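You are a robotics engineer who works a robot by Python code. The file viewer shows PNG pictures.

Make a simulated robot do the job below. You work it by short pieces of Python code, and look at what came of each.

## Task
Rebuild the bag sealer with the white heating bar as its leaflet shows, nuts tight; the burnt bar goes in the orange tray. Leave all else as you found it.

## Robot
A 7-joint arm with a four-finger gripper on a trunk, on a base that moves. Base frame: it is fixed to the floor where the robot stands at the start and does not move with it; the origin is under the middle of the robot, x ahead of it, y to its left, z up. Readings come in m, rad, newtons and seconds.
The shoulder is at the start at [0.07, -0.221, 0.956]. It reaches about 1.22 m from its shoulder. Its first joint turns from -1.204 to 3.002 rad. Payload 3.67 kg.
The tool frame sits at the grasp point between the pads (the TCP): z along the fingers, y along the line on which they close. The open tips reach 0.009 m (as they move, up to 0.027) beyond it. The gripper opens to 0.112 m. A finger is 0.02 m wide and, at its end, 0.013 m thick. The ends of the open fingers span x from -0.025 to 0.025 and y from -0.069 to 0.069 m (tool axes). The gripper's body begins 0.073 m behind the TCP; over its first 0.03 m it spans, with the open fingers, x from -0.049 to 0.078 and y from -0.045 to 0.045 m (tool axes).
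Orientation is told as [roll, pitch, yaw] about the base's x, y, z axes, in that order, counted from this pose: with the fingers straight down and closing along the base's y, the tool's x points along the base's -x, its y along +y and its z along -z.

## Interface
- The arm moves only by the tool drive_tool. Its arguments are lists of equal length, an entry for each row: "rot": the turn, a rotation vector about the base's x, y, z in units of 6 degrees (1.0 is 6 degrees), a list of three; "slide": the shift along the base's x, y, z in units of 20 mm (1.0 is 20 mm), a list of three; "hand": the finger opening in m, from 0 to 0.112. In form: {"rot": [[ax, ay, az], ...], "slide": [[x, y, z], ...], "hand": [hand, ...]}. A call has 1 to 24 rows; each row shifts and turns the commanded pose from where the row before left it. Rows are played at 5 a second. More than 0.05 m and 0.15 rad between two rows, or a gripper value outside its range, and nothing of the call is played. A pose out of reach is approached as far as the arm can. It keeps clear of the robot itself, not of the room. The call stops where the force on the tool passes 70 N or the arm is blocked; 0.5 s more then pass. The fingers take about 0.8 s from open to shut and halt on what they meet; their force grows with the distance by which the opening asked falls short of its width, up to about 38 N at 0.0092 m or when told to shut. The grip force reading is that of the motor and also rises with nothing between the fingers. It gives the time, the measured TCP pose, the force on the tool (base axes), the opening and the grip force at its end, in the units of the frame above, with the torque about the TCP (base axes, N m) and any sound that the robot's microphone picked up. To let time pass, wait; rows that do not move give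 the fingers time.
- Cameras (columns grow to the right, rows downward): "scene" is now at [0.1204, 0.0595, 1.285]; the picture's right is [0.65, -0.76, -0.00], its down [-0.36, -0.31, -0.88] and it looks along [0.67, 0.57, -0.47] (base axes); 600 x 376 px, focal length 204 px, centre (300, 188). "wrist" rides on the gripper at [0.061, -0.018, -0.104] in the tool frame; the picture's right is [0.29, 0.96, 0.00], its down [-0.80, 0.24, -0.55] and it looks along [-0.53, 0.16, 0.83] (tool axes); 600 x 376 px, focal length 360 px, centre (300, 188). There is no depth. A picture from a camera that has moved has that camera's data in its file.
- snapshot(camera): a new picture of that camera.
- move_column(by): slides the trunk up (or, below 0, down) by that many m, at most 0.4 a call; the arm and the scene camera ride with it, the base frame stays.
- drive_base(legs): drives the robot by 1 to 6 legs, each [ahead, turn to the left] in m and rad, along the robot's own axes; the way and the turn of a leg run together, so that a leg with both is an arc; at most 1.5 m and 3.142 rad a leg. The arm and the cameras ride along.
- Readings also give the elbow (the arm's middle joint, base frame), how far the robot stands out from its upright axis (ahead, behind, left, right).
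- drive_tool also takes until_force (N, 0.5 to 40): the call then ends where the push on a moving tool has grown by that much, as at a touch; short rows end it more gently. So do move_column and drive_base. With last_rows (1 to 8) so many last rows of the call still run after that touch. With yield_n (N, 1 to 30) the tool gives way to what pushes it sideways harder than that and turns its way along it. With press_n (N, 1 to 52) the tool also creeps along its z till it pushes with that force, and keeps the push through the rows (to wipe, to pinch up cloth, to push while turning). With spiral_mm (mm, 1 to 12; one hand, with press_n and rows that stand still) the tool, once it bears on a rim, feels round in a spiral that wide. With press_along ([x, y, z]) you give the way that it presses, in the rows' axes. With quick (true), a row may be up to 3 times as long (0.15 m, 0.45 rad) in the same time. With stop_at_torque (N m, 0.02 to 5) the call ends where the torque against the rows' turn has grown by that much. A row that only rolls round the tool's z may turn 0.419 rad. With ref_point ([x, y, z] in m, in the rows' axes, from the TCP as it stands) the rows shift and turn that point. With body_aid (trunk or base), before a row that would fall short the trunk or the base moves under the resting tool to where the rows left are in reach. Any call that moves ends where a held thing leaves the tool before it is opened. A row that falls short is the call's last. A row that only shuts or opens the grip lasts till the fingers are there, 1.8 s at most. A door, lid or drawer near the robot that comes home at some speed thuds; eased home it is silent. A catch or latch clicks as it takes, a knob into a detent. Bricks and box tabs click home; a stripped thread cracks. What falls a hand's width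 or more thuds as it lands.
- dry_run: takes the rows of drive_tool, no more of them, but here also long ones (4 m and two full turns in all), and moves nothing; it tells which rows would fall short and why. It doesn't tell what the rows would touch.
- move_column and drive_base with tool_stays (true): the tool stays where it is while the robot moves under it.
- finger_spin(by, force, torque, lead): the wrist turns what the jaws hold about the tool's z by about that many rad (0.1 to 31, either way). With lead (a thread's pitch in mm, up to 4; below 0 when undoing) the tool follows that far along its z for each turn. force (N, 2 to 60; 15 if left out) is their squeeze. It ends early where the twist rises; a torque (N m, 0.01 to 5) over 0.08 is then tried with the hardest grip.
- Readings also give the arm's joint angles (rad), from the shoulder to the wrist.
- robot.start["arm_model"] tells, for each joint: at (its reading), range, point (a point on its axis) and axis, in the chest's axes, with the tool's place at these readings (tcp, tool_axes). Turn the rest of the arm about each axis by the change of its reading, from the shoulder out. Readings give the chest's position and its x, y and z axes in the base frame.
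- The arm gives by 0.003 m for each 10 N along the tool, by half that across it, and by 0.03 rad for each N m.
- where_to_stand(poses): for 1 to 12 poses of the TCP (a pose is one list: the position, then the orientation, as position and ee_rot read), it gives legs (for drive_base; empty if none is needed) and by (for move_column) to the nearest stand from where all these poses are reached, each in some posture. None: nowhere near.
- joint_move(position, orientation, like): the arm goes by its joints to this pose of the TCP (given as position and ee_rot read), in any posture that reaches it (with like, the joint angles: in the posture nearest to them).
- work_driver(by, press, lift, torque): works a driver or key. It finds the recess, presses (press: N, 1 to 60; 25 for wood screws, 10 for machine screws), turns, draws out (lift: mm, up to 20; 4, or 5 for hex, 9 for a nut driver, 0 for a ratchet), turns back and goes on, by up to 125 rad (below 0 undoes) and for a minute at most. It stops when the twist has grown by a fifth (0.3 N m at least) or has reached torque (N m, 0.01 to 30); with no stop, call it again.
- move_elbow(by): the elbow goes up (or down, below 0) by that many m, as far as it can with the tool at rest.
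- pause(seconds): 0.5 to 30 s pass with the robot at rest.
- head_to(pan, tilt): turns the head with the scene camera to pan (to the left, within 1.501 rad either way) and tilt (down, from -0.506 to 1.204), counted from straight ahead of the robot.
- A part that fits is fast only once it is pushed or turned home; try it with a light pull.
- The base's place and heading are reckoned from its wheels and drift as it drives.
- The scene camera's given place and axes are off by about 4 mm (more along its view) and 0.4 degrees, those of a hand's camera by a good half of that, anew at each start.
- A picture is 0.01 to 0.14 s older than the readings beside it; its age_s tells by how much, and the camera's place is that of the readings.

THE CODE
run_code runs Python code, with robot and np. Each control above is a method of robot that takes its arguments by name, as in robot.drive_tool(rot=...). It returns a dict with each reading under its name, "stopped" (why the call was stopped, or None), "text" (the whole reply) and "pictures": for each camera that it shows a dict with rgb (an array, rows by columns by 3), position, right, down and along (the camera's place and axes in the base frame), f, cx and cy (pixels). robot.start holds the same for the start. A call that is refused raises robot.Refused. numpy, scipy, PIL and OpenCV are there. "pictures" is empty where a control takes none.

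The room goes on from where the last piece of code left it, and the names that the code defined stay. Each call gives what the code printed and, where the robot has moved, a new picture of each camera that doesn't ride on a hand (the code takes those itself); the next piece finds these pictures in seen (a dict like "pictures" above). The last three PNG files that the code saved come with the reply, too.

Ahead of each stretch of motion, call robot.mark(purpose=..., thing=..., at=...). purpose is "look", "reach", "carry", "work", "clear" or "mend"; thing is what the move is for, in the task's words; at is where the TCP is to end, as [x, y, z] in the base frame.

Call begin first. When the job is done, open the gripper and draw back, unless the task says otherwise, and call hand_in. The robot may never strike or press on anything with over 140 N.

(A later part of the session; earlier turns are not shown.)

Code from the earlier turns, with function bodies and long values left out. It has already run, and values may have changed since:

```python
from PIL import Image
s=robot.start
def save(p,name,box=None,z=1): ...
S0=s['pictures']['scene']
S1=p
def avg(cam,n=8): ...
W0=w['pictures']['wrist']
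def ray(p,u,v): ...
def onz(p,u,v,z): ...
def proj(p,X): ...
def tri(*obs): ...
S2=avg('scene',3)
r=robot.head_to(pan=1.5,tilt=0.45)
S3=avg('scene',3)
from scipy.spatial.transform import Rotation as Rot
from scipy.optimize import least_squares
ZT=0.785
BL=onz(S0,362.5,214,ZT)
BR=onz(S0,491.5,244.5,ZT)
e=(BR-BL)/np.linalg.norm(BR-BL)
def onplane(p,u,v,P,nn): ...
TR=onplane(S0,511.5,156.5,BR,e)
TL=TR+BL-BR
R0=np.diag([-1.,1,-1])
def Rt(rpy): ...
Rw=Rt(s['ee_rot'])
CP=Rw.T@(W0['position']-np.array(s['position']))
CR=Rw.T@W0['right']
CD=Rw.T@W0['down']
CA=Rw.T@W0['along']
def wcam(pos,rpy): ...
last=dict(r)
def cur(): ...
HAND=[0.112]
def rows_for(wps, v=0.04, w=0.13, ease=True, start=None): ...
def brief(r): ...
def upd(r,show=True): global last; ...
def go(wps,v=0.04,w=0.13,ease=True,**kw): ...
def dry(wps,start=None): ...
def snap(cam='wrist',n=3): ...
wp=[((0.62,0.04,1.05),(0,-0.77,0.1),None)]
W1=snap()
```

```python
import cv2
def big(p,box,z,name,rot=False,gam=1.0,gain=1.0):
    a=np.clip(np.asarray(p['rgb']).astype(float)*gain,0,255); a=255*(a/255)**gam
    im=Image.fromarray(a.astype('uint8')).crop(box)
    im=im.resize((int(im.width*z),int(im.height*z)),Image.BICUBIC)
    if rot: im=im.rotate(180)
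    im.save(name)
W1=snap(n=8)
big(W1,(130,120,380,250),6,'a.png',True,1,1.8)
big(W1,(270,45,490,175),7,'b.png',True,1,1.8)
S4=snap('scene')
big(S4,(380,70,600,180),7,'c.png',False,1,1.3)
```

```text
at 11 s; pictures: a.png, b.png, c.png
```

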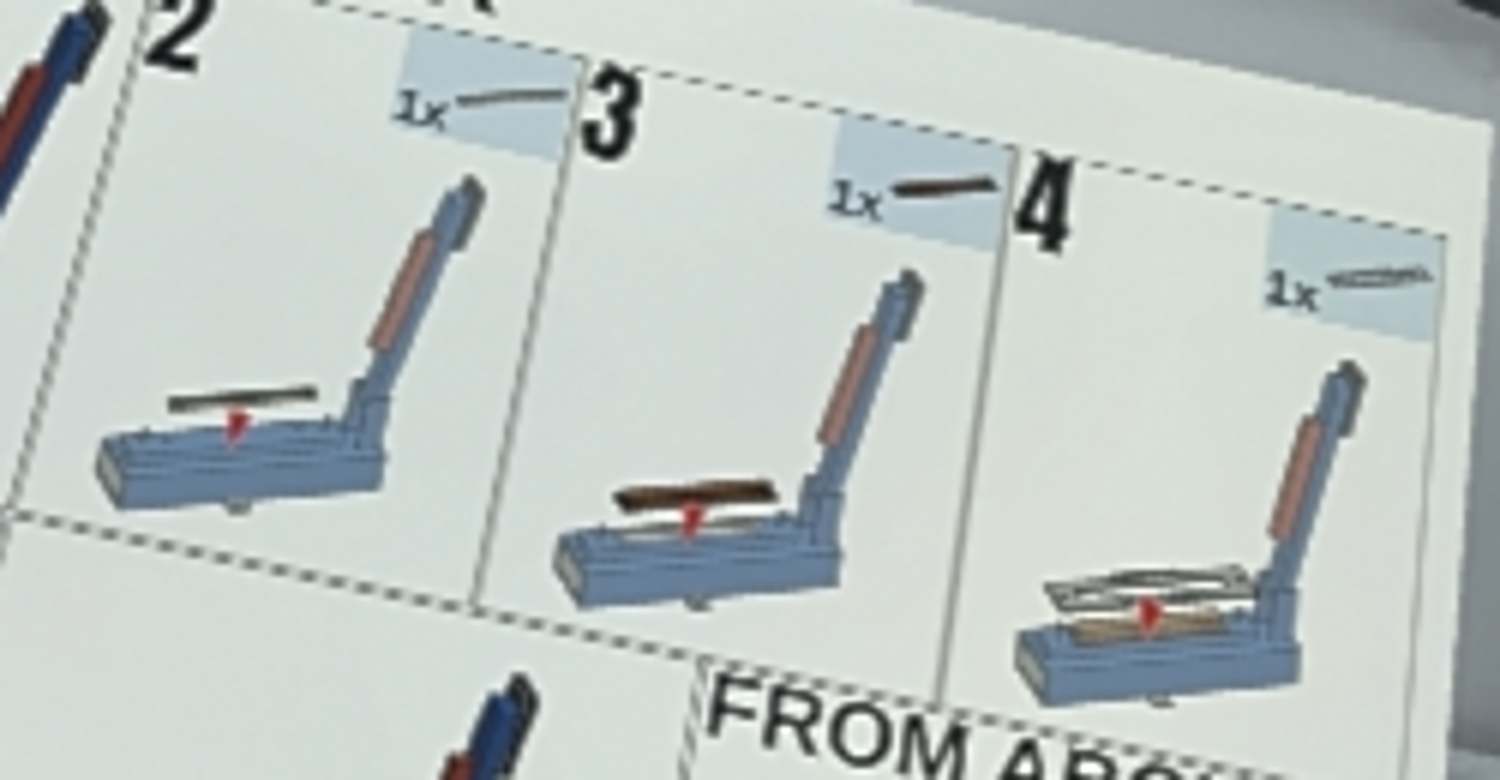

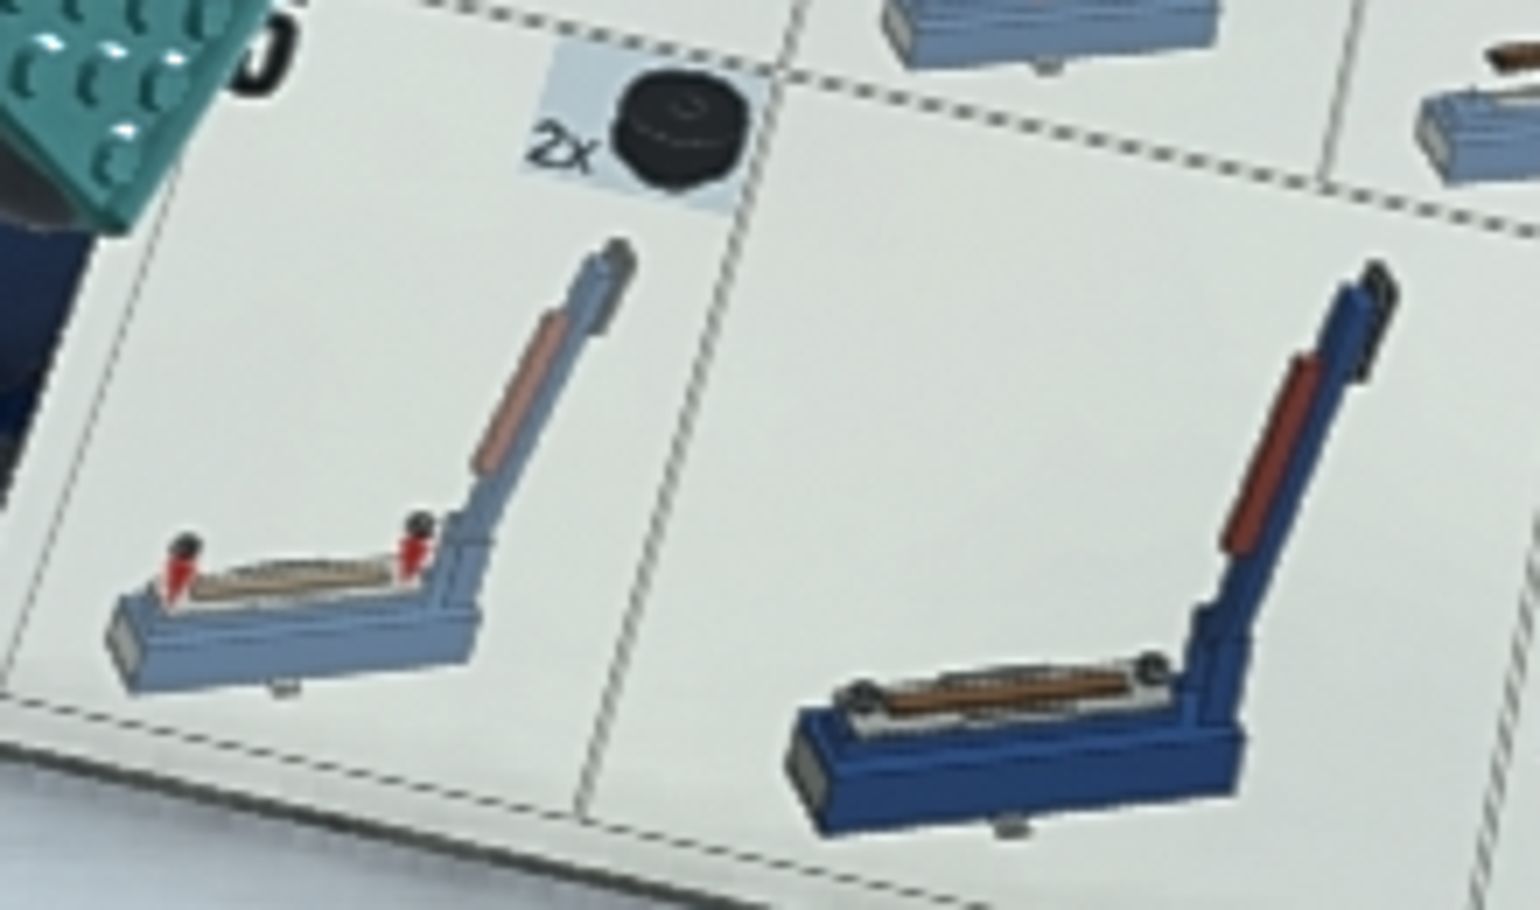

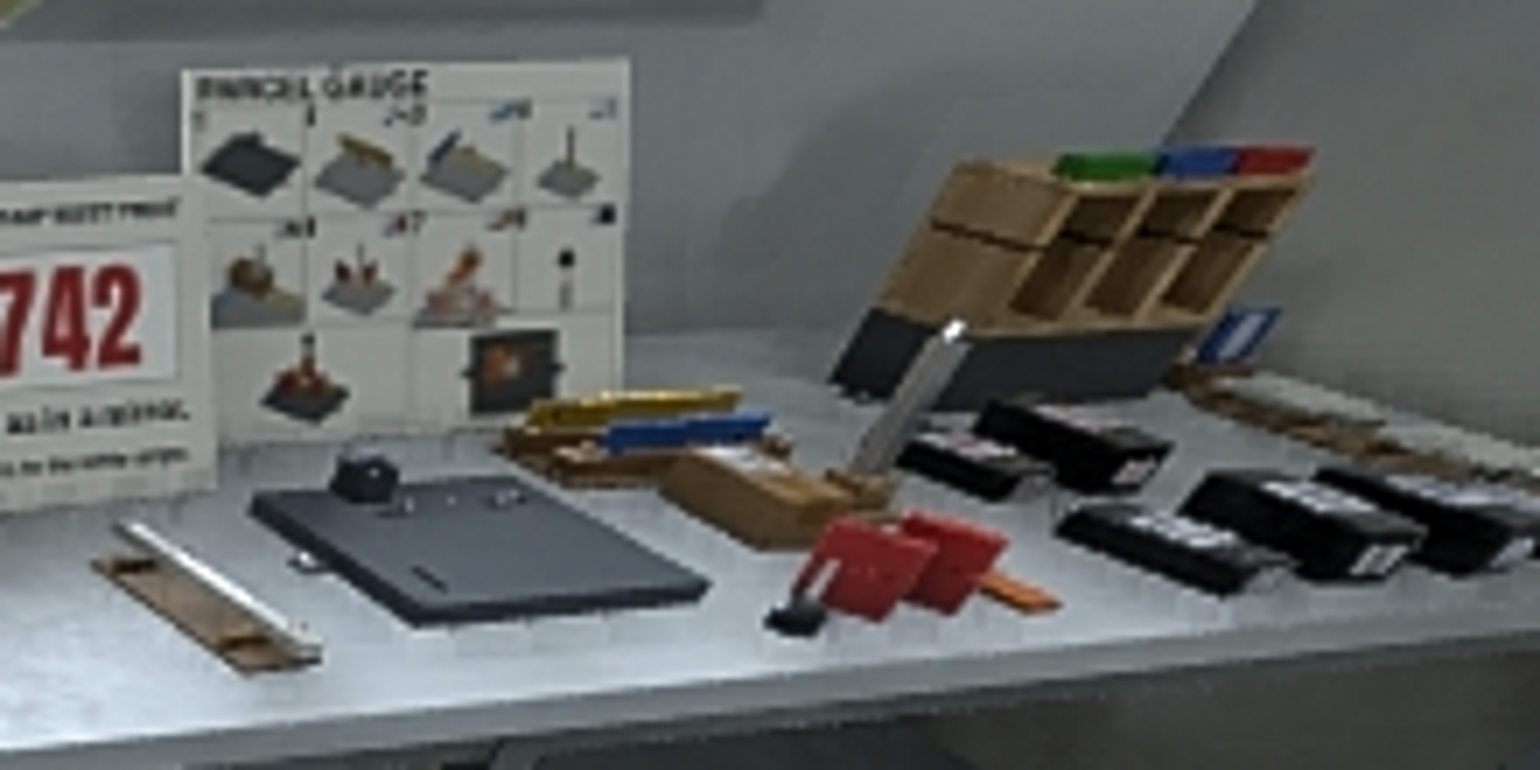

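```python
TH=0.278
N=np.array([np.cos(TH),np.sin(TH),0]);T=np.array([-np.sin(TH),np.cos(TH),0]);Z=np.array([0,0,1.])
def B(n,t,z): return n*N+t*T+z*Z
def NT(X): X=np.asarray(X);return np.array([X@N,X@T,X[2]])
def ortho(p,n0,n1,t0,t1,z,res,name,grid=0.05,gain=1.5,ret=False):
    ns=np.arange(n1,n0,-res);ts=np.arange(t1,t0,-res)
    X=ns[:,None,None]*N+ts[None,:,None]*T+z*Z
    uv=proj(p,X).astype('float32')-0.5
    im=cv2.remap(np.clip(np.asarray(p['rgb'])*float(gain),0,255).astype('uint8'),uv[...,0],uv[...,1],cv2.INTER_CUBIC)
    if ret: return im
    ov=im.copy()
    for n in np.arange(np.ceil(n0/grid)*grid,n1,grid):
        y=int(round((n1-n)/res));cv2.line(ov,(0,y),(im.shape[1],y),(255,255,0),1)
    for t in np.arange(np.ceil(t0/grid)*grid,t1,grid):
        x=int(round((t1-t)/res));cv2.line(ov,(x,0),(x,im.shape[0]),(255,255,0),1)
    im=cv2.addWeighted(im,.75,ov,.25,0)
    for n in np.arange(np.ceil(n0/grid)*grid,n1,grid): cv2.putText(im,'%.3f'%n,(0,int((n1-n)/res)),0,.4,(255,255,0))
    for t in np.arange(np.ceil(t0/grid)*grid,t1,grid): cv2.putText(im,'%.3f'%t,(int((t1-t)/res),12),0,.4,(255,255,0))
    if name: Image.fromarray(im).save(name)
    return im
_=ortho(S4,0.7,1.4,-1.0,0.35,ZT,0.001,'a.png',0.1)
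print(NT(tri((S0,362.5,214),(W1,540-141/3.5,320-880/3.5),(S1,188.5,221))[0]))
```

```text
[0.8922 0.0798 0.7833]
at 11 s; pictures: a.png
```

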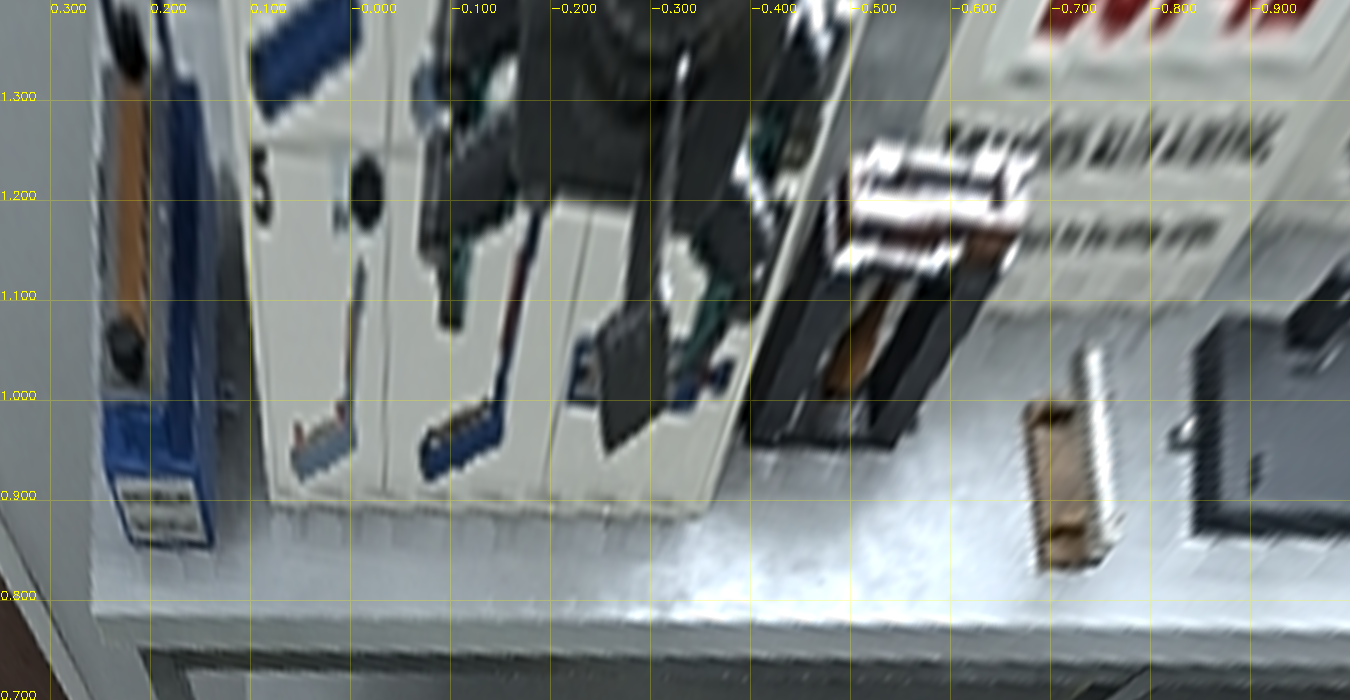

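```python
a,th=0.28,0.5
rp=np.array([a/th*np.sin(th),a/th*(1-np.cos(th)),0])
tgt=B(0.85,0.14,1.05)
loc=Rot.from_euler('z',-th).apply(tgt-rp);print(loc)
wp=[(loc,(0,0,TH-th),0.06)]
dry(wp)
for q_ in [B(1.1,.18,.87),B(.83,0,.8),B(.93,-.7,.82)]:
    dry(wp+[(Rot.from_euler('z',-th).apply(q_-rp),None,None)])
robot.mark(purpose="reach",thing="front nut",at=tgt.tolist())
go(wp)
r=upd(robot.drive_base(legs=[[a,th]]));print(r['robot x, y, heading'],NT(r['position']))
W2=snap();big(W2,(0,0,600,376),2.5,'a.png',True,1,1.3)
S5=snap('scene');big(S5,(0,0,600,376),2.5,'b.png',False,1,1.3)
```

```text
[0.5915 0.018  1.05  ]
every row is in reach
every row is in reach
every row is in reach
every row is in reach
{'stopped': None, 'time': 12.7, 'position': [0.59, 0.0195, 1.0521], 'ee_rot': [0.0, 0.002, -0.224], 'force': [-0.7, 0.0, -0.2], 'ft_torque': [-0.02, 0.03, -0.01], 'grip_width': 0.0602, 'gripper_force': 0.0, 'joint angles': [2.623, 0.354, 0.951, 1.864, -0.646, -1.293, 1.269]}
  > joints allow a turn about the tool's z of: [2.269, -4.712]
{'stopped': None, 'time': 14.9, 'position': [0.7683, 0.3586, 1.0515], 'ee_rot': [-0.003, 0.004, 0.264], 'force': [0.6, 0.8, -0.7], 'ft_torque': [0.01, 0.03, 0.03], 'grip_width': 0.0602, 'gripper_force': 0.0, 'joint angles': [2.625, 0.356, 0.949, 1.864, -0.644, -1.295, 1.265]}
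[0.2561, 0.0639, 0.486] [0.8372 0.134  1.0515]
at 15 s; pictures: scene, a.png, b.png
```

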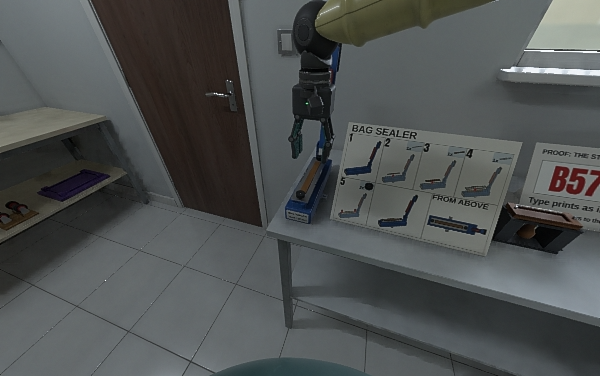

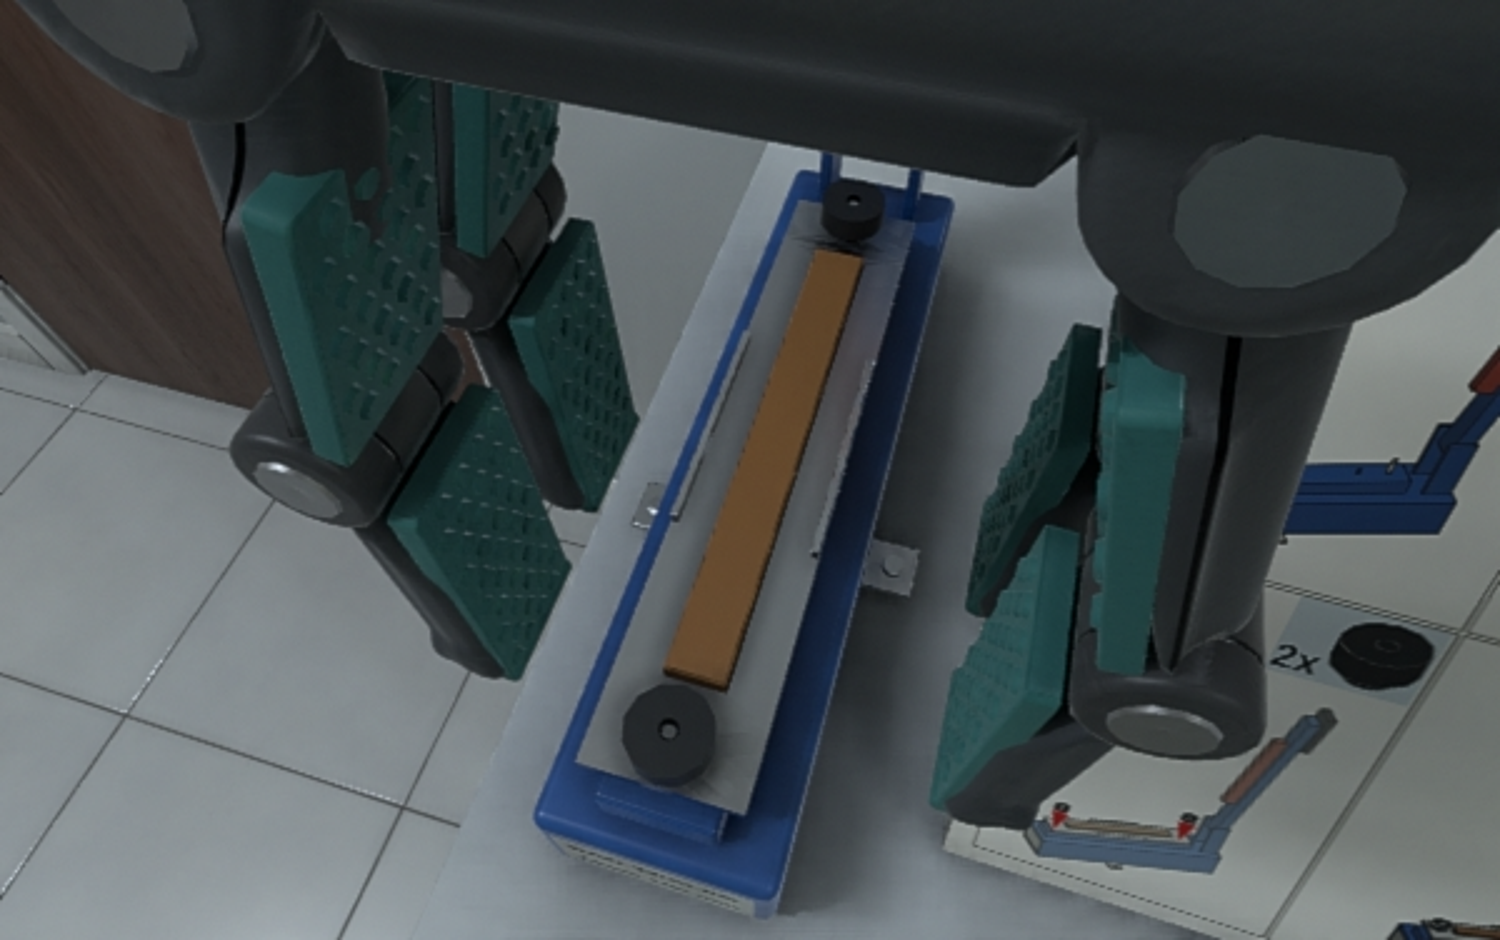

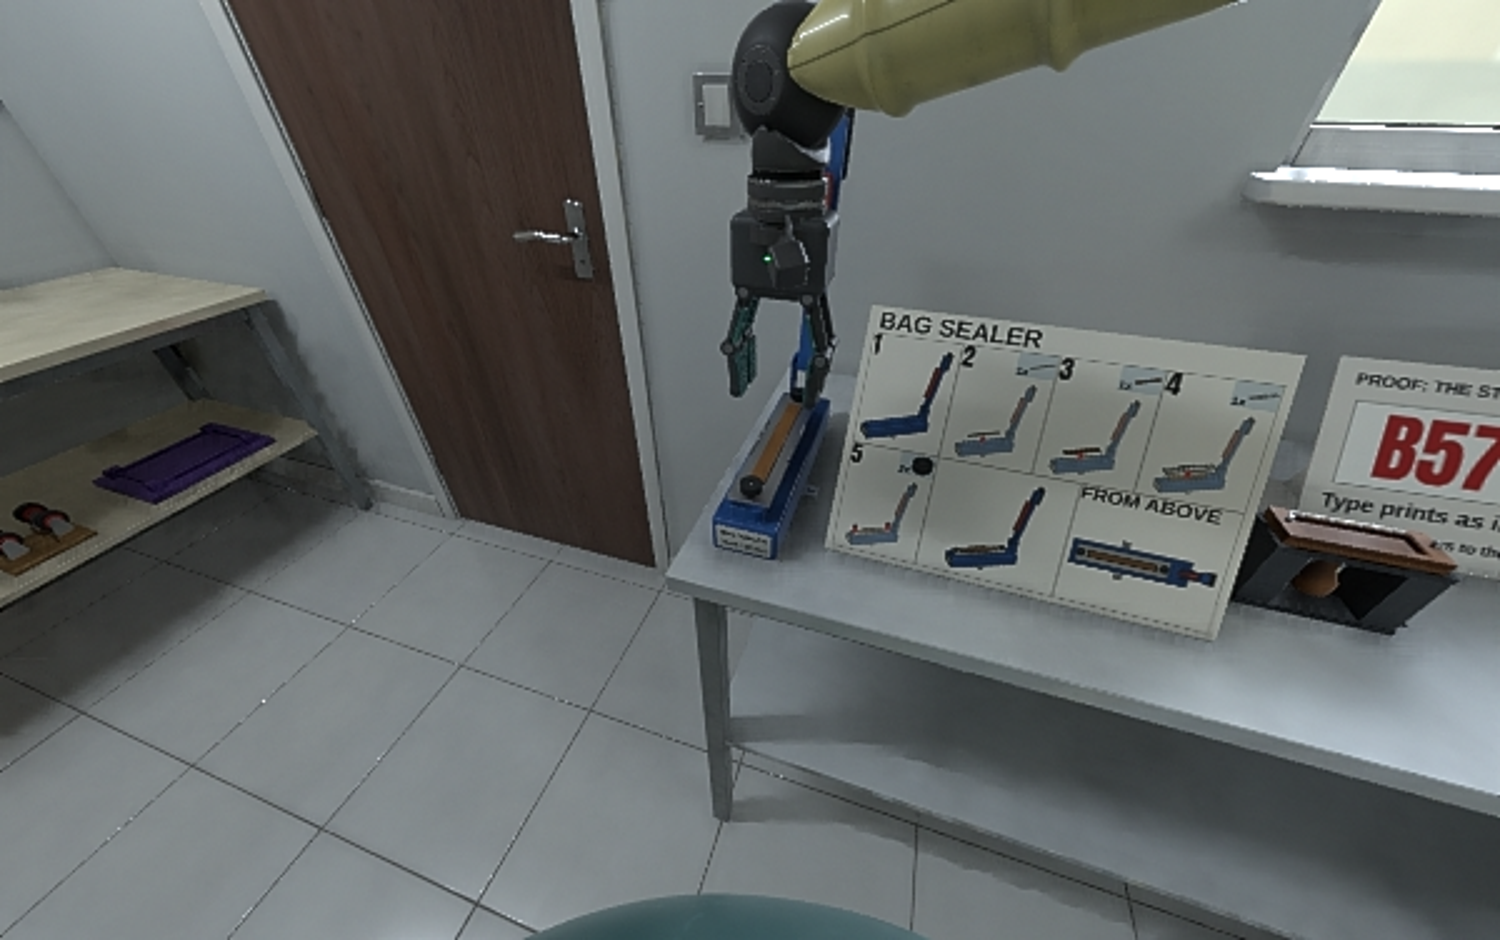

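```python
def view(p,box,z,name,rot=True,gain=1.4,gam=0.85,pts=(),lines=(),step=10):
    a=np.clip(np.asarray(p['rgb']).astype(float)*gain,0,255); a=255*(a/255)**gam
    x0,y0,x1,y1=box
    im=Image.fromarray(a.astype('uint8')).crop(box).resize((int((x1-x0)*z),int((y1-y0)*z)),Image.BICUBIC)
    if rot: im=im.rotate(180)
    im=np.array(im)
    def m(u,v): return (int(round((x1-u)*z)),int(round((y1-v)*z))) if rot else (int(round((u-x0)*z)),int(round((v-y0)*z)))
    for u in range(-(-x0//step)*step,x1,step):
        for v in range(-(-y0//step)*step,y1,step):
            cv2.circle(im,m(u,v),1,(255,255,0),-1)
    for u in range(-(-x0//step)*step,x1,step): cv2.putText(im,str(u),(m(u,0)[0]-12,12),0,.42,(255,255,0))
    for v in range(-(-y0//step)*step,y1,step): cv2.putText(im,str(v),(0,m(0,v)[1]+4),0,.42,(255,255,0))
    for X in pts:
        cv2.drawMarker(im,m(*proj(p,X)),(255,0,0),cv2.MARKER_CROSS,10,1)
    for L in lines:
        uv=[m(*q_) for q_ in proj(p,np.array(L))]
        for i in range(len(uv)-1): cv2.line(im,uv[i],uv[i+1],(0,255,0),1,cv2.LINE_AA)
    if name: Image.fromarray(im).save(name)
    return im
_=view(W2,(260,0,400,130),8,'a.png')
_=view(W2,(210,140,350,320),6,'b.png')
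_=view(S5,(270,130,360,240),10,'c.png',False)
```

```text
at 15 s; pictures: a.png, b.png, c.png
```

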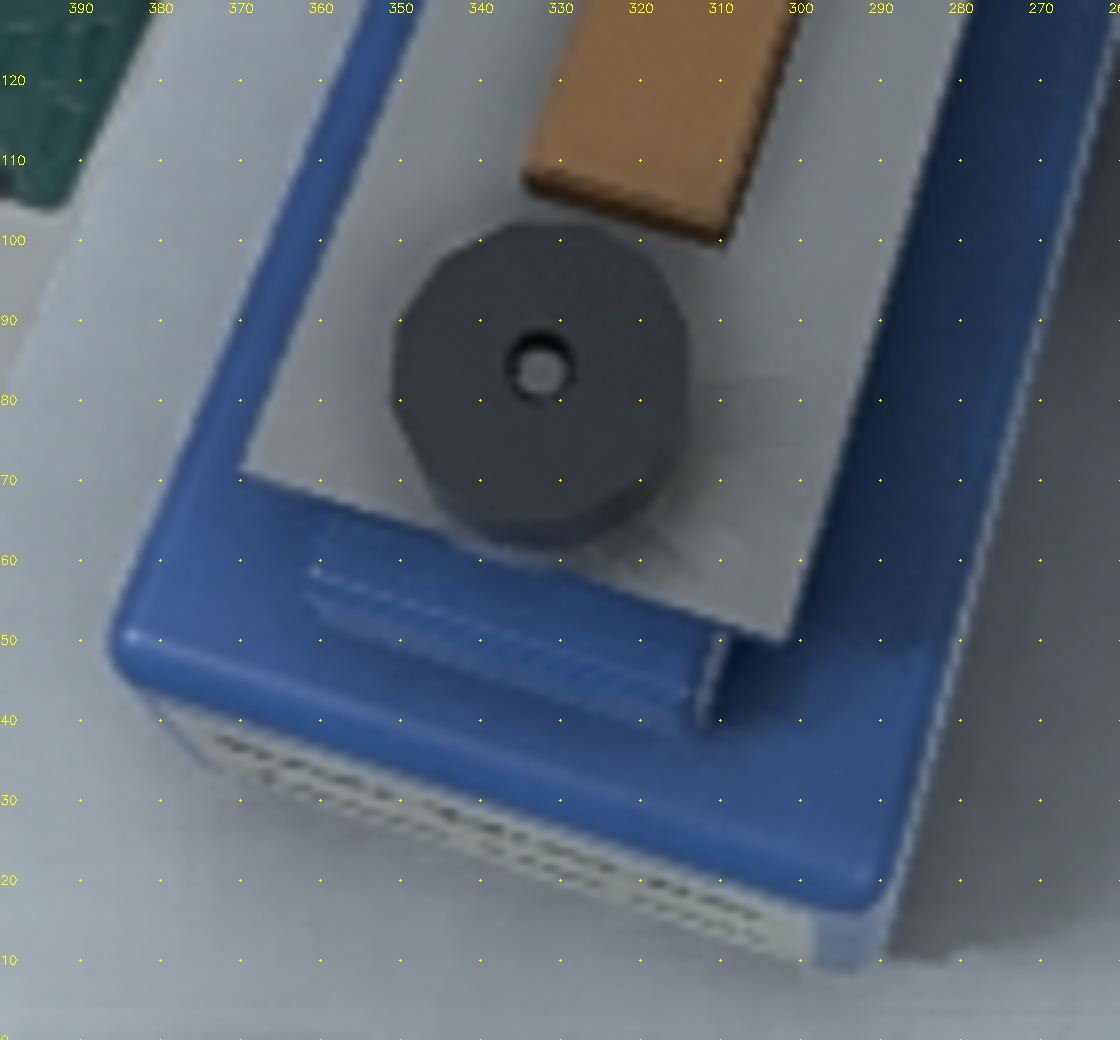

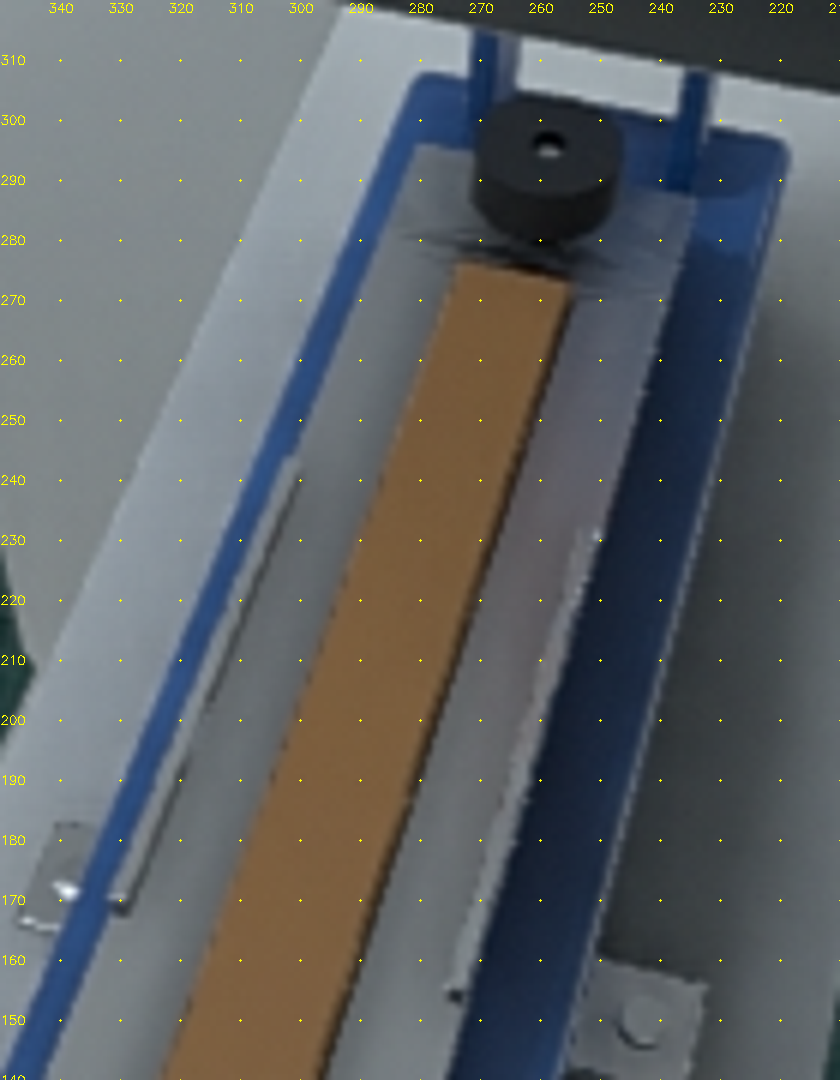

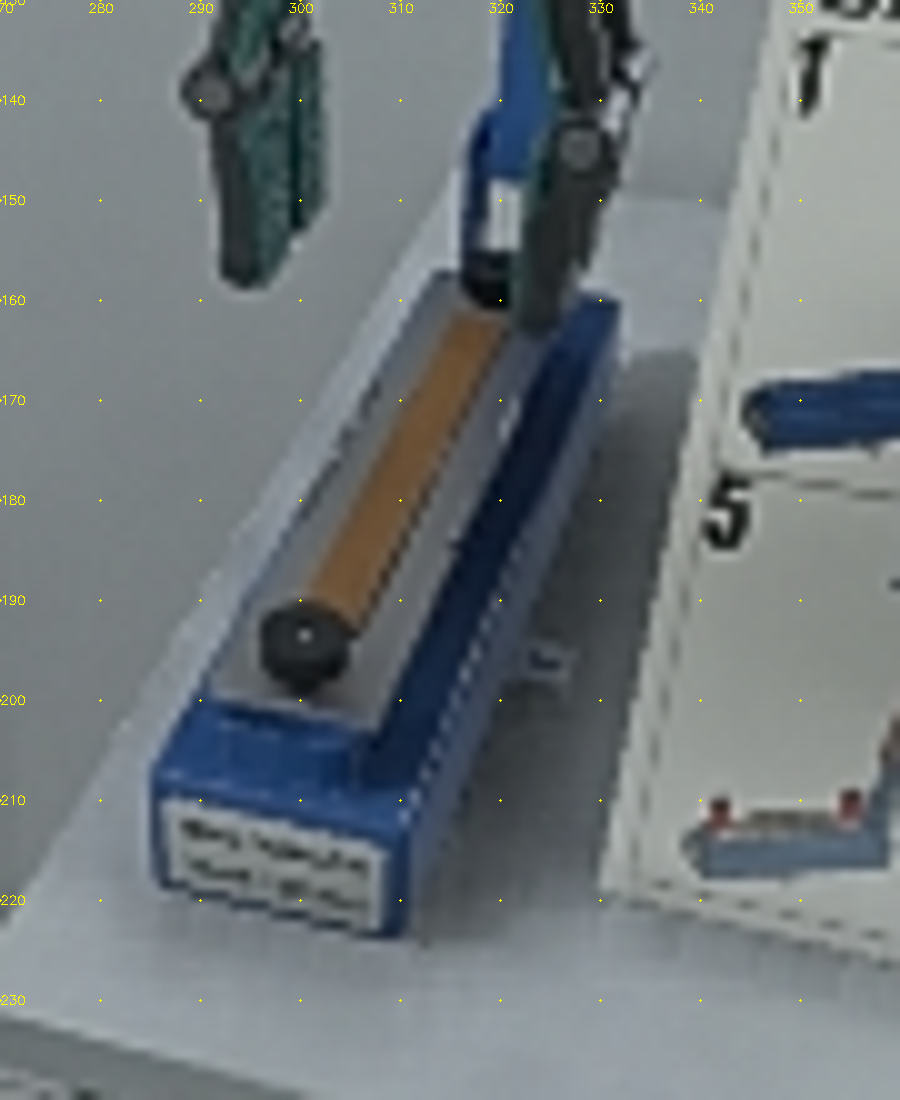

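```python
def tn(*o):
    X,e=tri(*o);print(NT(X),[x.tolist() for x in e]);return X
tn((W2,332.5,84.2),(S5,300.5,193.3));tn((W2,258.5,296),(S5,319.5,156.7))
tn((W2,370,71.5),(S5,290.5,199.5));tn((W2,301.5,49.8),(S5,307.5,203.3));tn((W2,280.5,296),(S5,315,157.5))
tn((W2,243,150),(S5,324.3,196))
# lever in plane t=0.18
for p_,uv in [(S0,(369.5,87.5)),(S0,(365,106)),(S0,(358.5,146.5)),(S0,(355.5,163.5)),(S1,(136,84.5)),(S1,(140.5,106.5)),(S1,(154,154))]:
    print(NT(onplane(p_,*uv,B(0,0.178,0),T)))
# leaflet's "from above" drawing rectified
Hh=cv2.getPerspectiveTransform(np.float32([[540-961/3.5,320-802/3.5],[540-1279/3.5,320-869/3.5],[540-1272/3.5,320-953/3.5],[540-947/3.5,320-883/3.5]]),np.float32([[100,100],[1090,100],[1090,364],[100,364]]))
Image.fromarray(cv2.warpPerspective(np.clip(W1['rgb']*1.8,0,255).astype('uint8'),Hh,(1400,460),flags=cv2.INTER_CUBIC)).save('a.png')
```

```text
[0.8481 0.1664 0.8919] [[6.2, 0.6], [1.6, 0.2]]
[1.0919 0.1645 0.89  ] [[5.6, -1.2], [1.6, -0.3]]
[0.8371 0.1952 0.8689] [[5.2, 0.8], [1.3, 0.3]]
[0.8348 0.1396 0.8713] [[7.2, 0.2], [1.9, 0.1]]
[1.1091 0.1895 0.872 ] [[2.3, -0.0], [0.7, -0.0]]
[0.9658 0.1118 0.8048] [[5.9, -0.7], [1.8, -0.3]]
[1.2886 0.178  1.2474]
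[1.224  0.178  1.1691]
[1.1943 0.178  0.977 ]
[1.1711 0.178  0.8918]
[1.295  0.178  1.2545]
[1.2411 0.178  1.1737]
[1.1856 0.178  0.9834]
at 15 s; pictures: a.png
```

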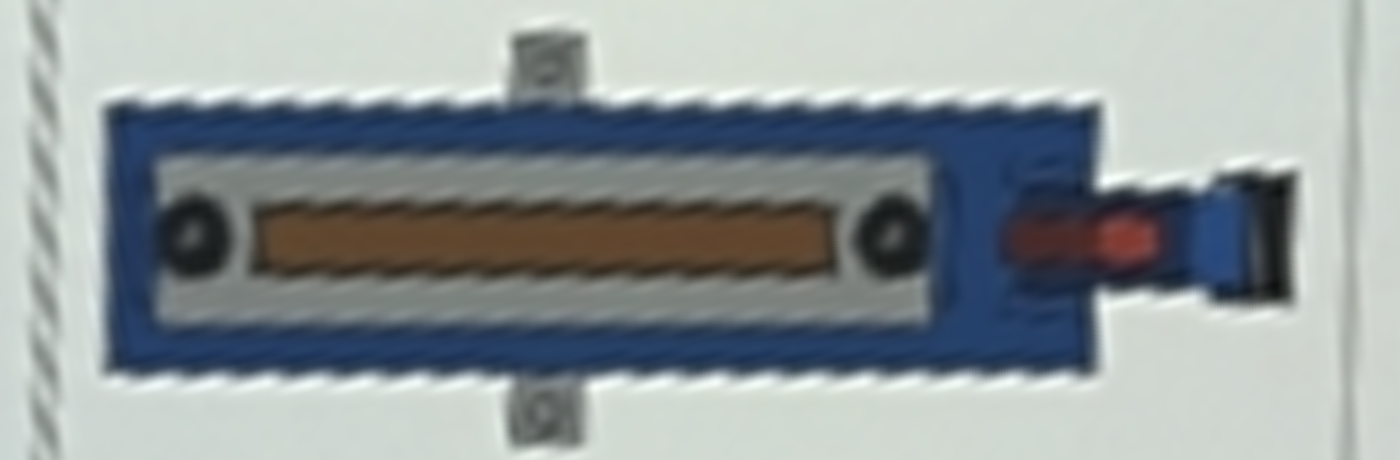

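```python
robot.mark(purpose="reach",thing="front nut",at=B(0.855,0.165,0.89).tolist())
go([(B(0.87,0.163,0.965),(0,0,TH),0.05)],v=0.03)
W3=snap();print(NT(W3['tcp']))
_=view(W3,(0,0,600,376),2.5,'a.png',step=20)
```

```text
{'stopped': None, 'time': 16.2, 'position': [0.7909, 0.3965, 0.9657], 'ee_rot': [-0.003, -0.002, 0.273], 'force': [0.0, -0.3, 0.6], 'ft_torque': [-0.01, 0.02, -0.01], 'grip_width': 0.05, 'gripper_force': 0.0, 'joint angles': [2.513, 0.283, 0.901, 1.854, -0.716, -1.164, 1.276]}
  > joints allow a turn about the tool's z of: [2.443, -4.712]
[0.8693 0.1642 0.9657]
at 16 s; pictures: scene, a.png
```

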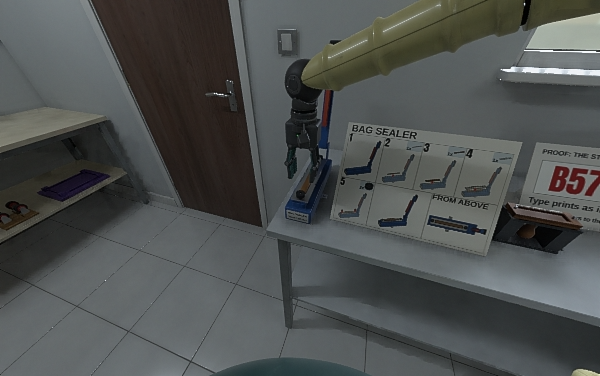

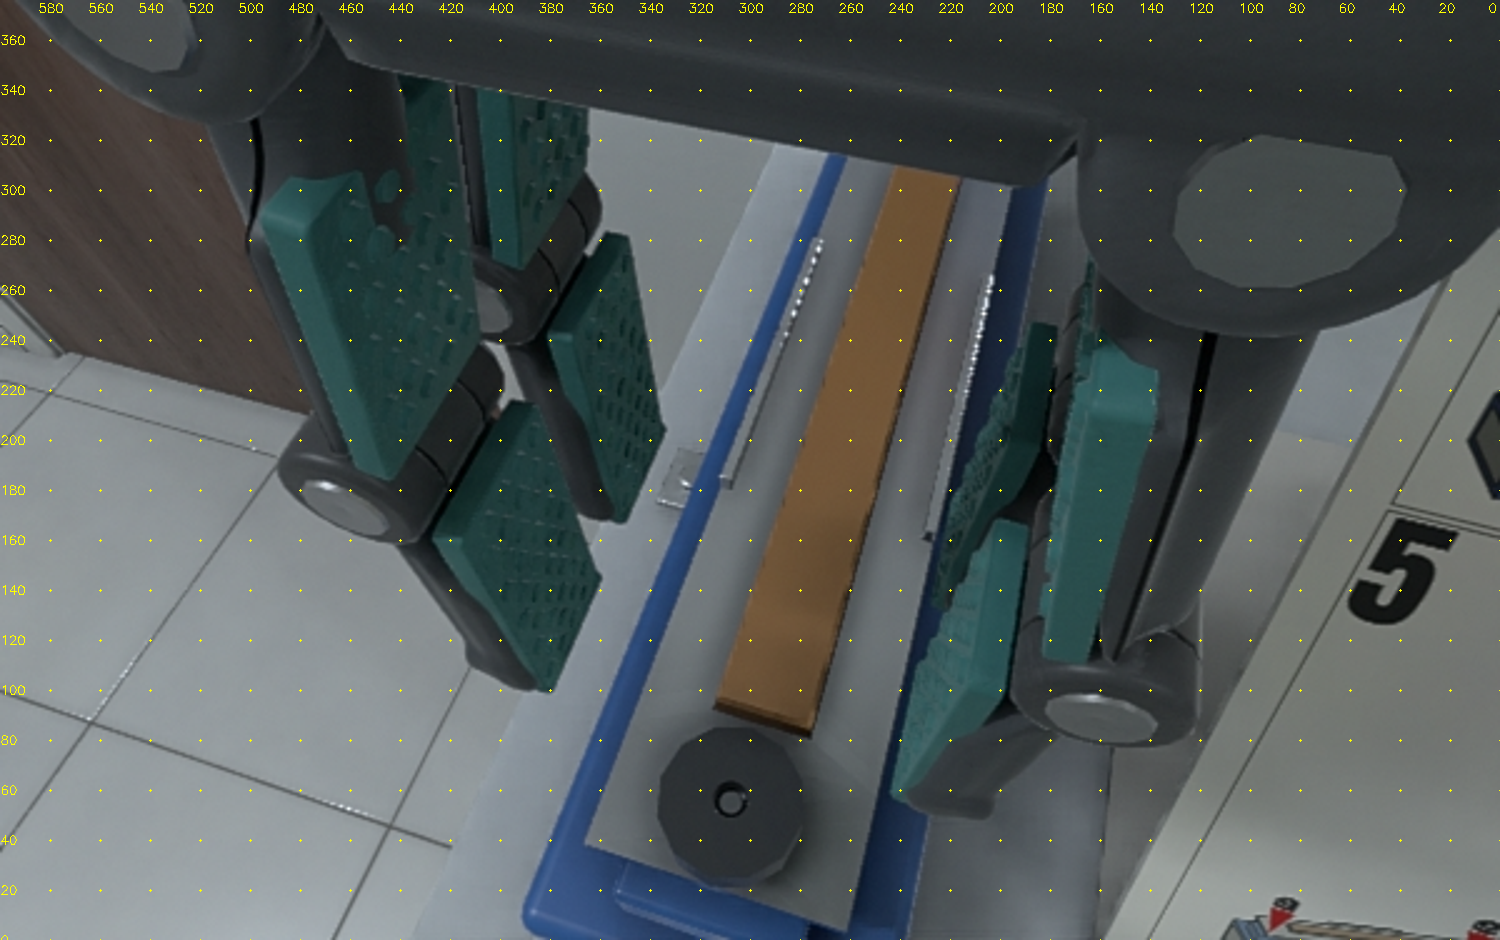

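```python
_=view(W3,(220,0,400,130),8,'a.png')
_=view(W3,(170,90,440,300),5.5,'b.png')
```

```text
at 16 s; pictures: a.png, b.png
```

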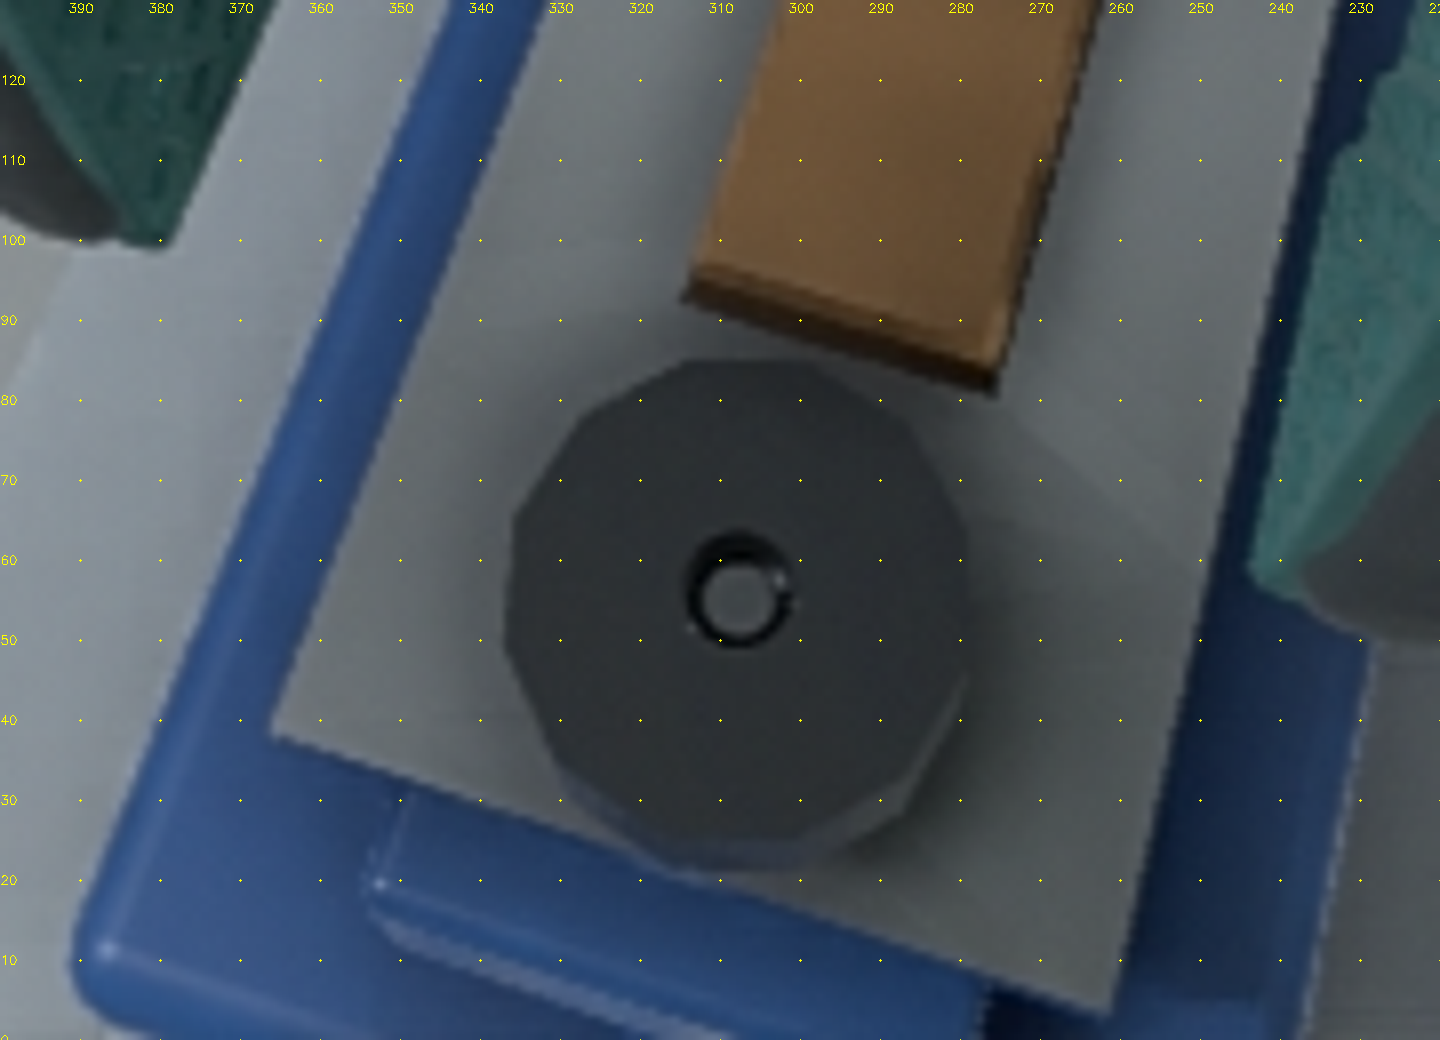

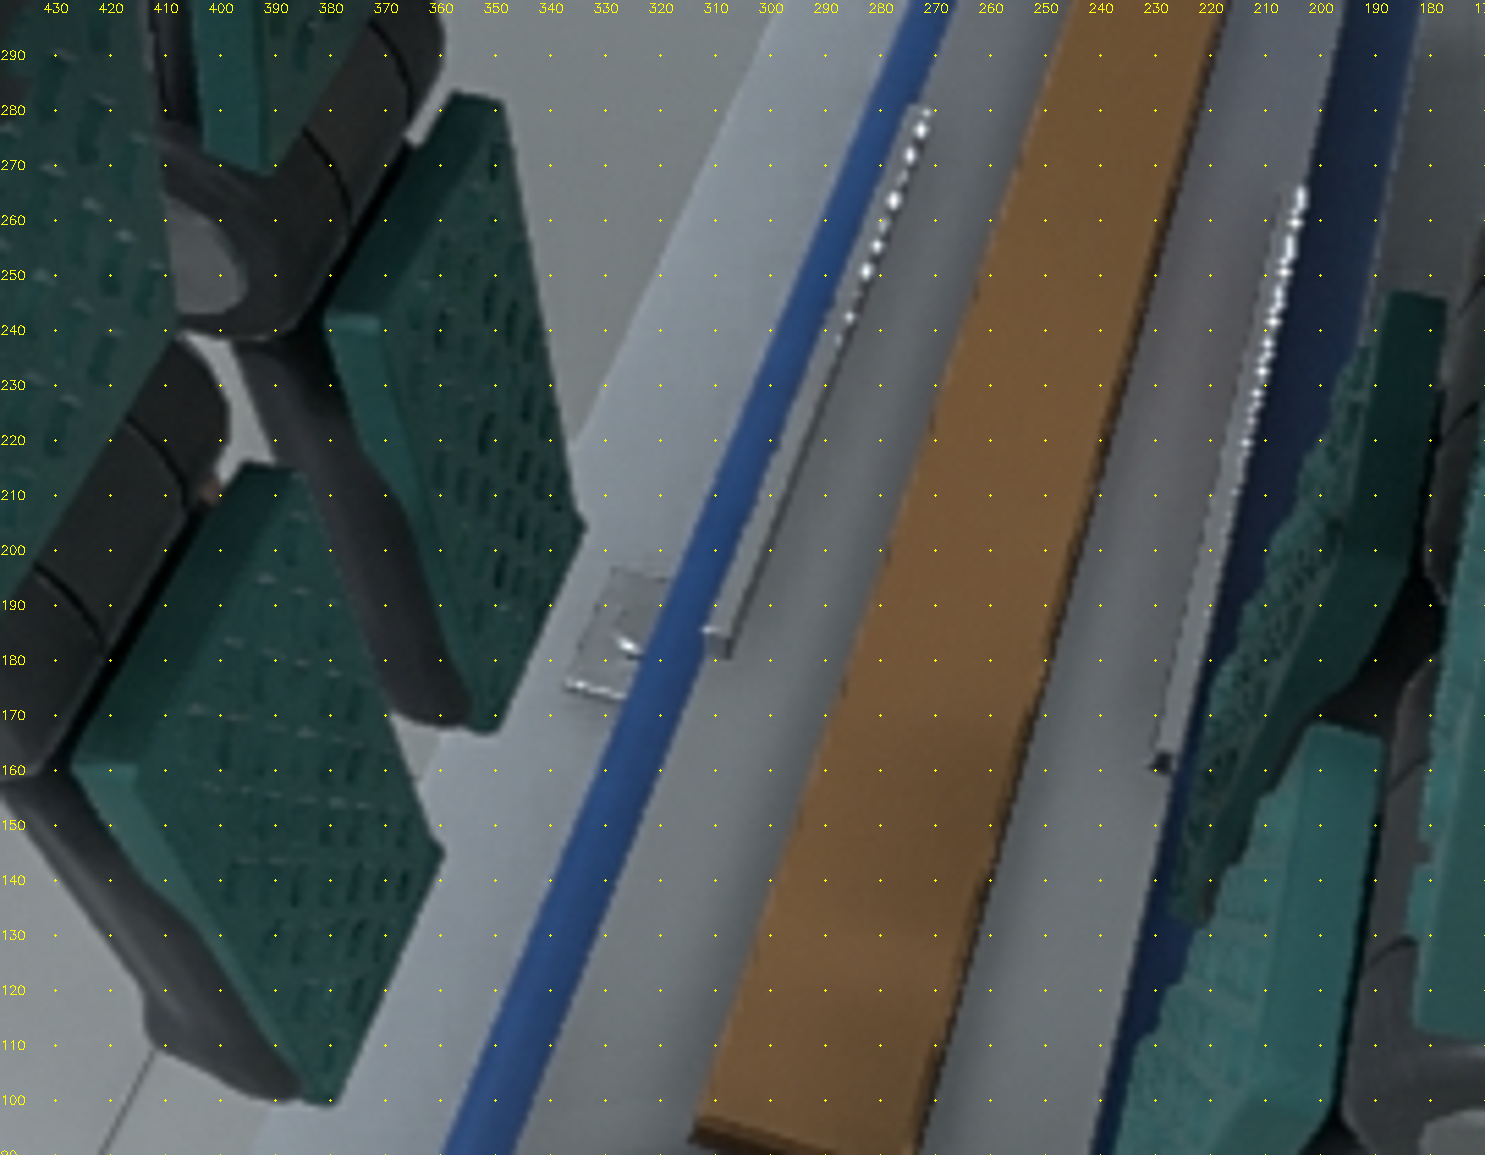

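```python
def tcam(d=(0,0,0),rv=(0,0,0)):
    Q=Rot.from_rotvec(rv).as_matrix()
    return dict(position=CP+np.array(d),right=Q@CR,down=Q@CD,along=Q@CA,f=359.9,cx=300,cy=188)
for W in (W1,W2,W3):
    R_=Rt(W['rpy']);print(R_.T@(W['position']-W['tcp']),R_.T@W['along'])
tipobs=np.array([(378.5,99.5),(359,145),(349.5,167.3),(333.3,204.5),(244,58.5),(227.5,135)])
def tips(a,b,w,z): return np.array([(a,w,z),(b,w,z),(-b,w,z),(-a,w,z),(a,-w,z),(-b,-w,z)])
for ww in (0.025,0.0255,0.026):
    f=lambda x:(proj(tcam((x[0],x[1],0)),tips(x[2],x[3],ww,x[4]))-tipobs).ravel()
    o=least_squares(f,[0,0,.024,.005,.024]);print(o.x,o.fun.round(1))
tn((W2,332.5,84.2),(W3,307.7,56.3));tn((W2,370,71.5),(W3,366.5,38.3));tn((W2,301.5,49.8),(W3,261.3,2.8))
tn((W2,309.3,98.8),(W3,275.3,80.5));tn((W2,335,106.3),(W3,315,92.3))
tn((W2,328.7,167.3),(W3,307.3,180.2));tn((W2,347,166.3),(W3,337.5,175.6));tn((W2,341,183),(W3,329,196.6))
```

```text
[ 0.0606 -0.0198 -0.1049] [-0.5316  0.1586  0.8321]
[ 0.0613 -0.0191 -0.1048] [-0.5309  0.1603  0.8321]
[ 0.0607 -0.0185 -0.104 ] [-0.53    0.1601  0.8327]
[-0.0001  0.0025  0.0246  0.0053  0.0225] [ 0.4 -0.1 -0.1  0.2 -0.3  0.1 -0.1 -0.4 -0.3 -0.   0.3  0.1]
[0.0011 0.0022 0.0251 0.0054 0.0251] [ 0.4 -0.1 -0.1  0.2 -0.3  0.1 -0.1 -0.4 -0.3 -0.   0.3  0.1]
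[0.0023 0.0019 0.0256 0.0055 0.0276] [ 0.4 -0.1 -0.1  0.2 -0.3  0.1 -0.1 -0.4 -0.3 -0.   0.3  0.1]
[0.848  0.1614 0.8947] [[0.1, -0.1], [-0.2, 0.2]]
[0.8341 0.1869 0.8849] [[0.2, -0.0], [-0.2, 0.0]]
[0.8349 0.1341 0.8759] [[0.2, -0.2], [-0.4, 0.3]]
[0.8679 0.1499 0.8805] [[0.1, -0.2], [-0.1, 0.3]]
[0.8699 0.1725 0.8751] [[0.2, -0.3], [-0.3, 0.5]]
[0.9269 0.1859 0.8733] [[-0.1, -0.1], [0.2, 0.2]]
[0.9652 0.2276 0.7885] [[0.2, 0.2], [-0.2, -0.2]]
[0.9824 0.2248 0.8   ] [[-0.0, -0.0], [0.0, 0.0]]
at 16 s; pictures: none, as the robot has not moved
```

```python
go([(B(0.847,0.164,0.932),(0,0,TH),0.046)],v=0.02)
x=robot.snapshot(camera='wrist');print(x['text'],x['taken'])
W4=snap();print(NT(W4['tcp']))
R_=Rt(W4['rpy']);print(R_.T@(W4['position']-W4['tcp']),R_.T@W4['along'])
_=view(W4,(190,20,410,170),7,'a.png')
_=view(W4,(130,170,360,330),6.5,'b.png')
```

```text
{'stopped': None, 'time': 17.5, 'position': [0.7693, 0.3882, 0.9321], 'ee_rot': [0.007, -0.001, 0.281], 'force': [-1.6, 0.4, 0.0], 'ft_torque': [-0.01, 0.02, 0.0], 'grip_width': 0.0459, 'gripper_force': 0.0, 'joint angles': [2.506, 0.283, 0.892, 1.934, -0.744, -1.087, 1.321]}
  > joints allow a turn about the tool's z of: [2.443, -4.712]
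taken 
[0.8463 0.1622 0.9321]
[ 0.0607 -0.0182 -0.1039] [-0.5286  0.1586  0.834 ]
at 17 s; pictures: scene, a.png, b.png
```

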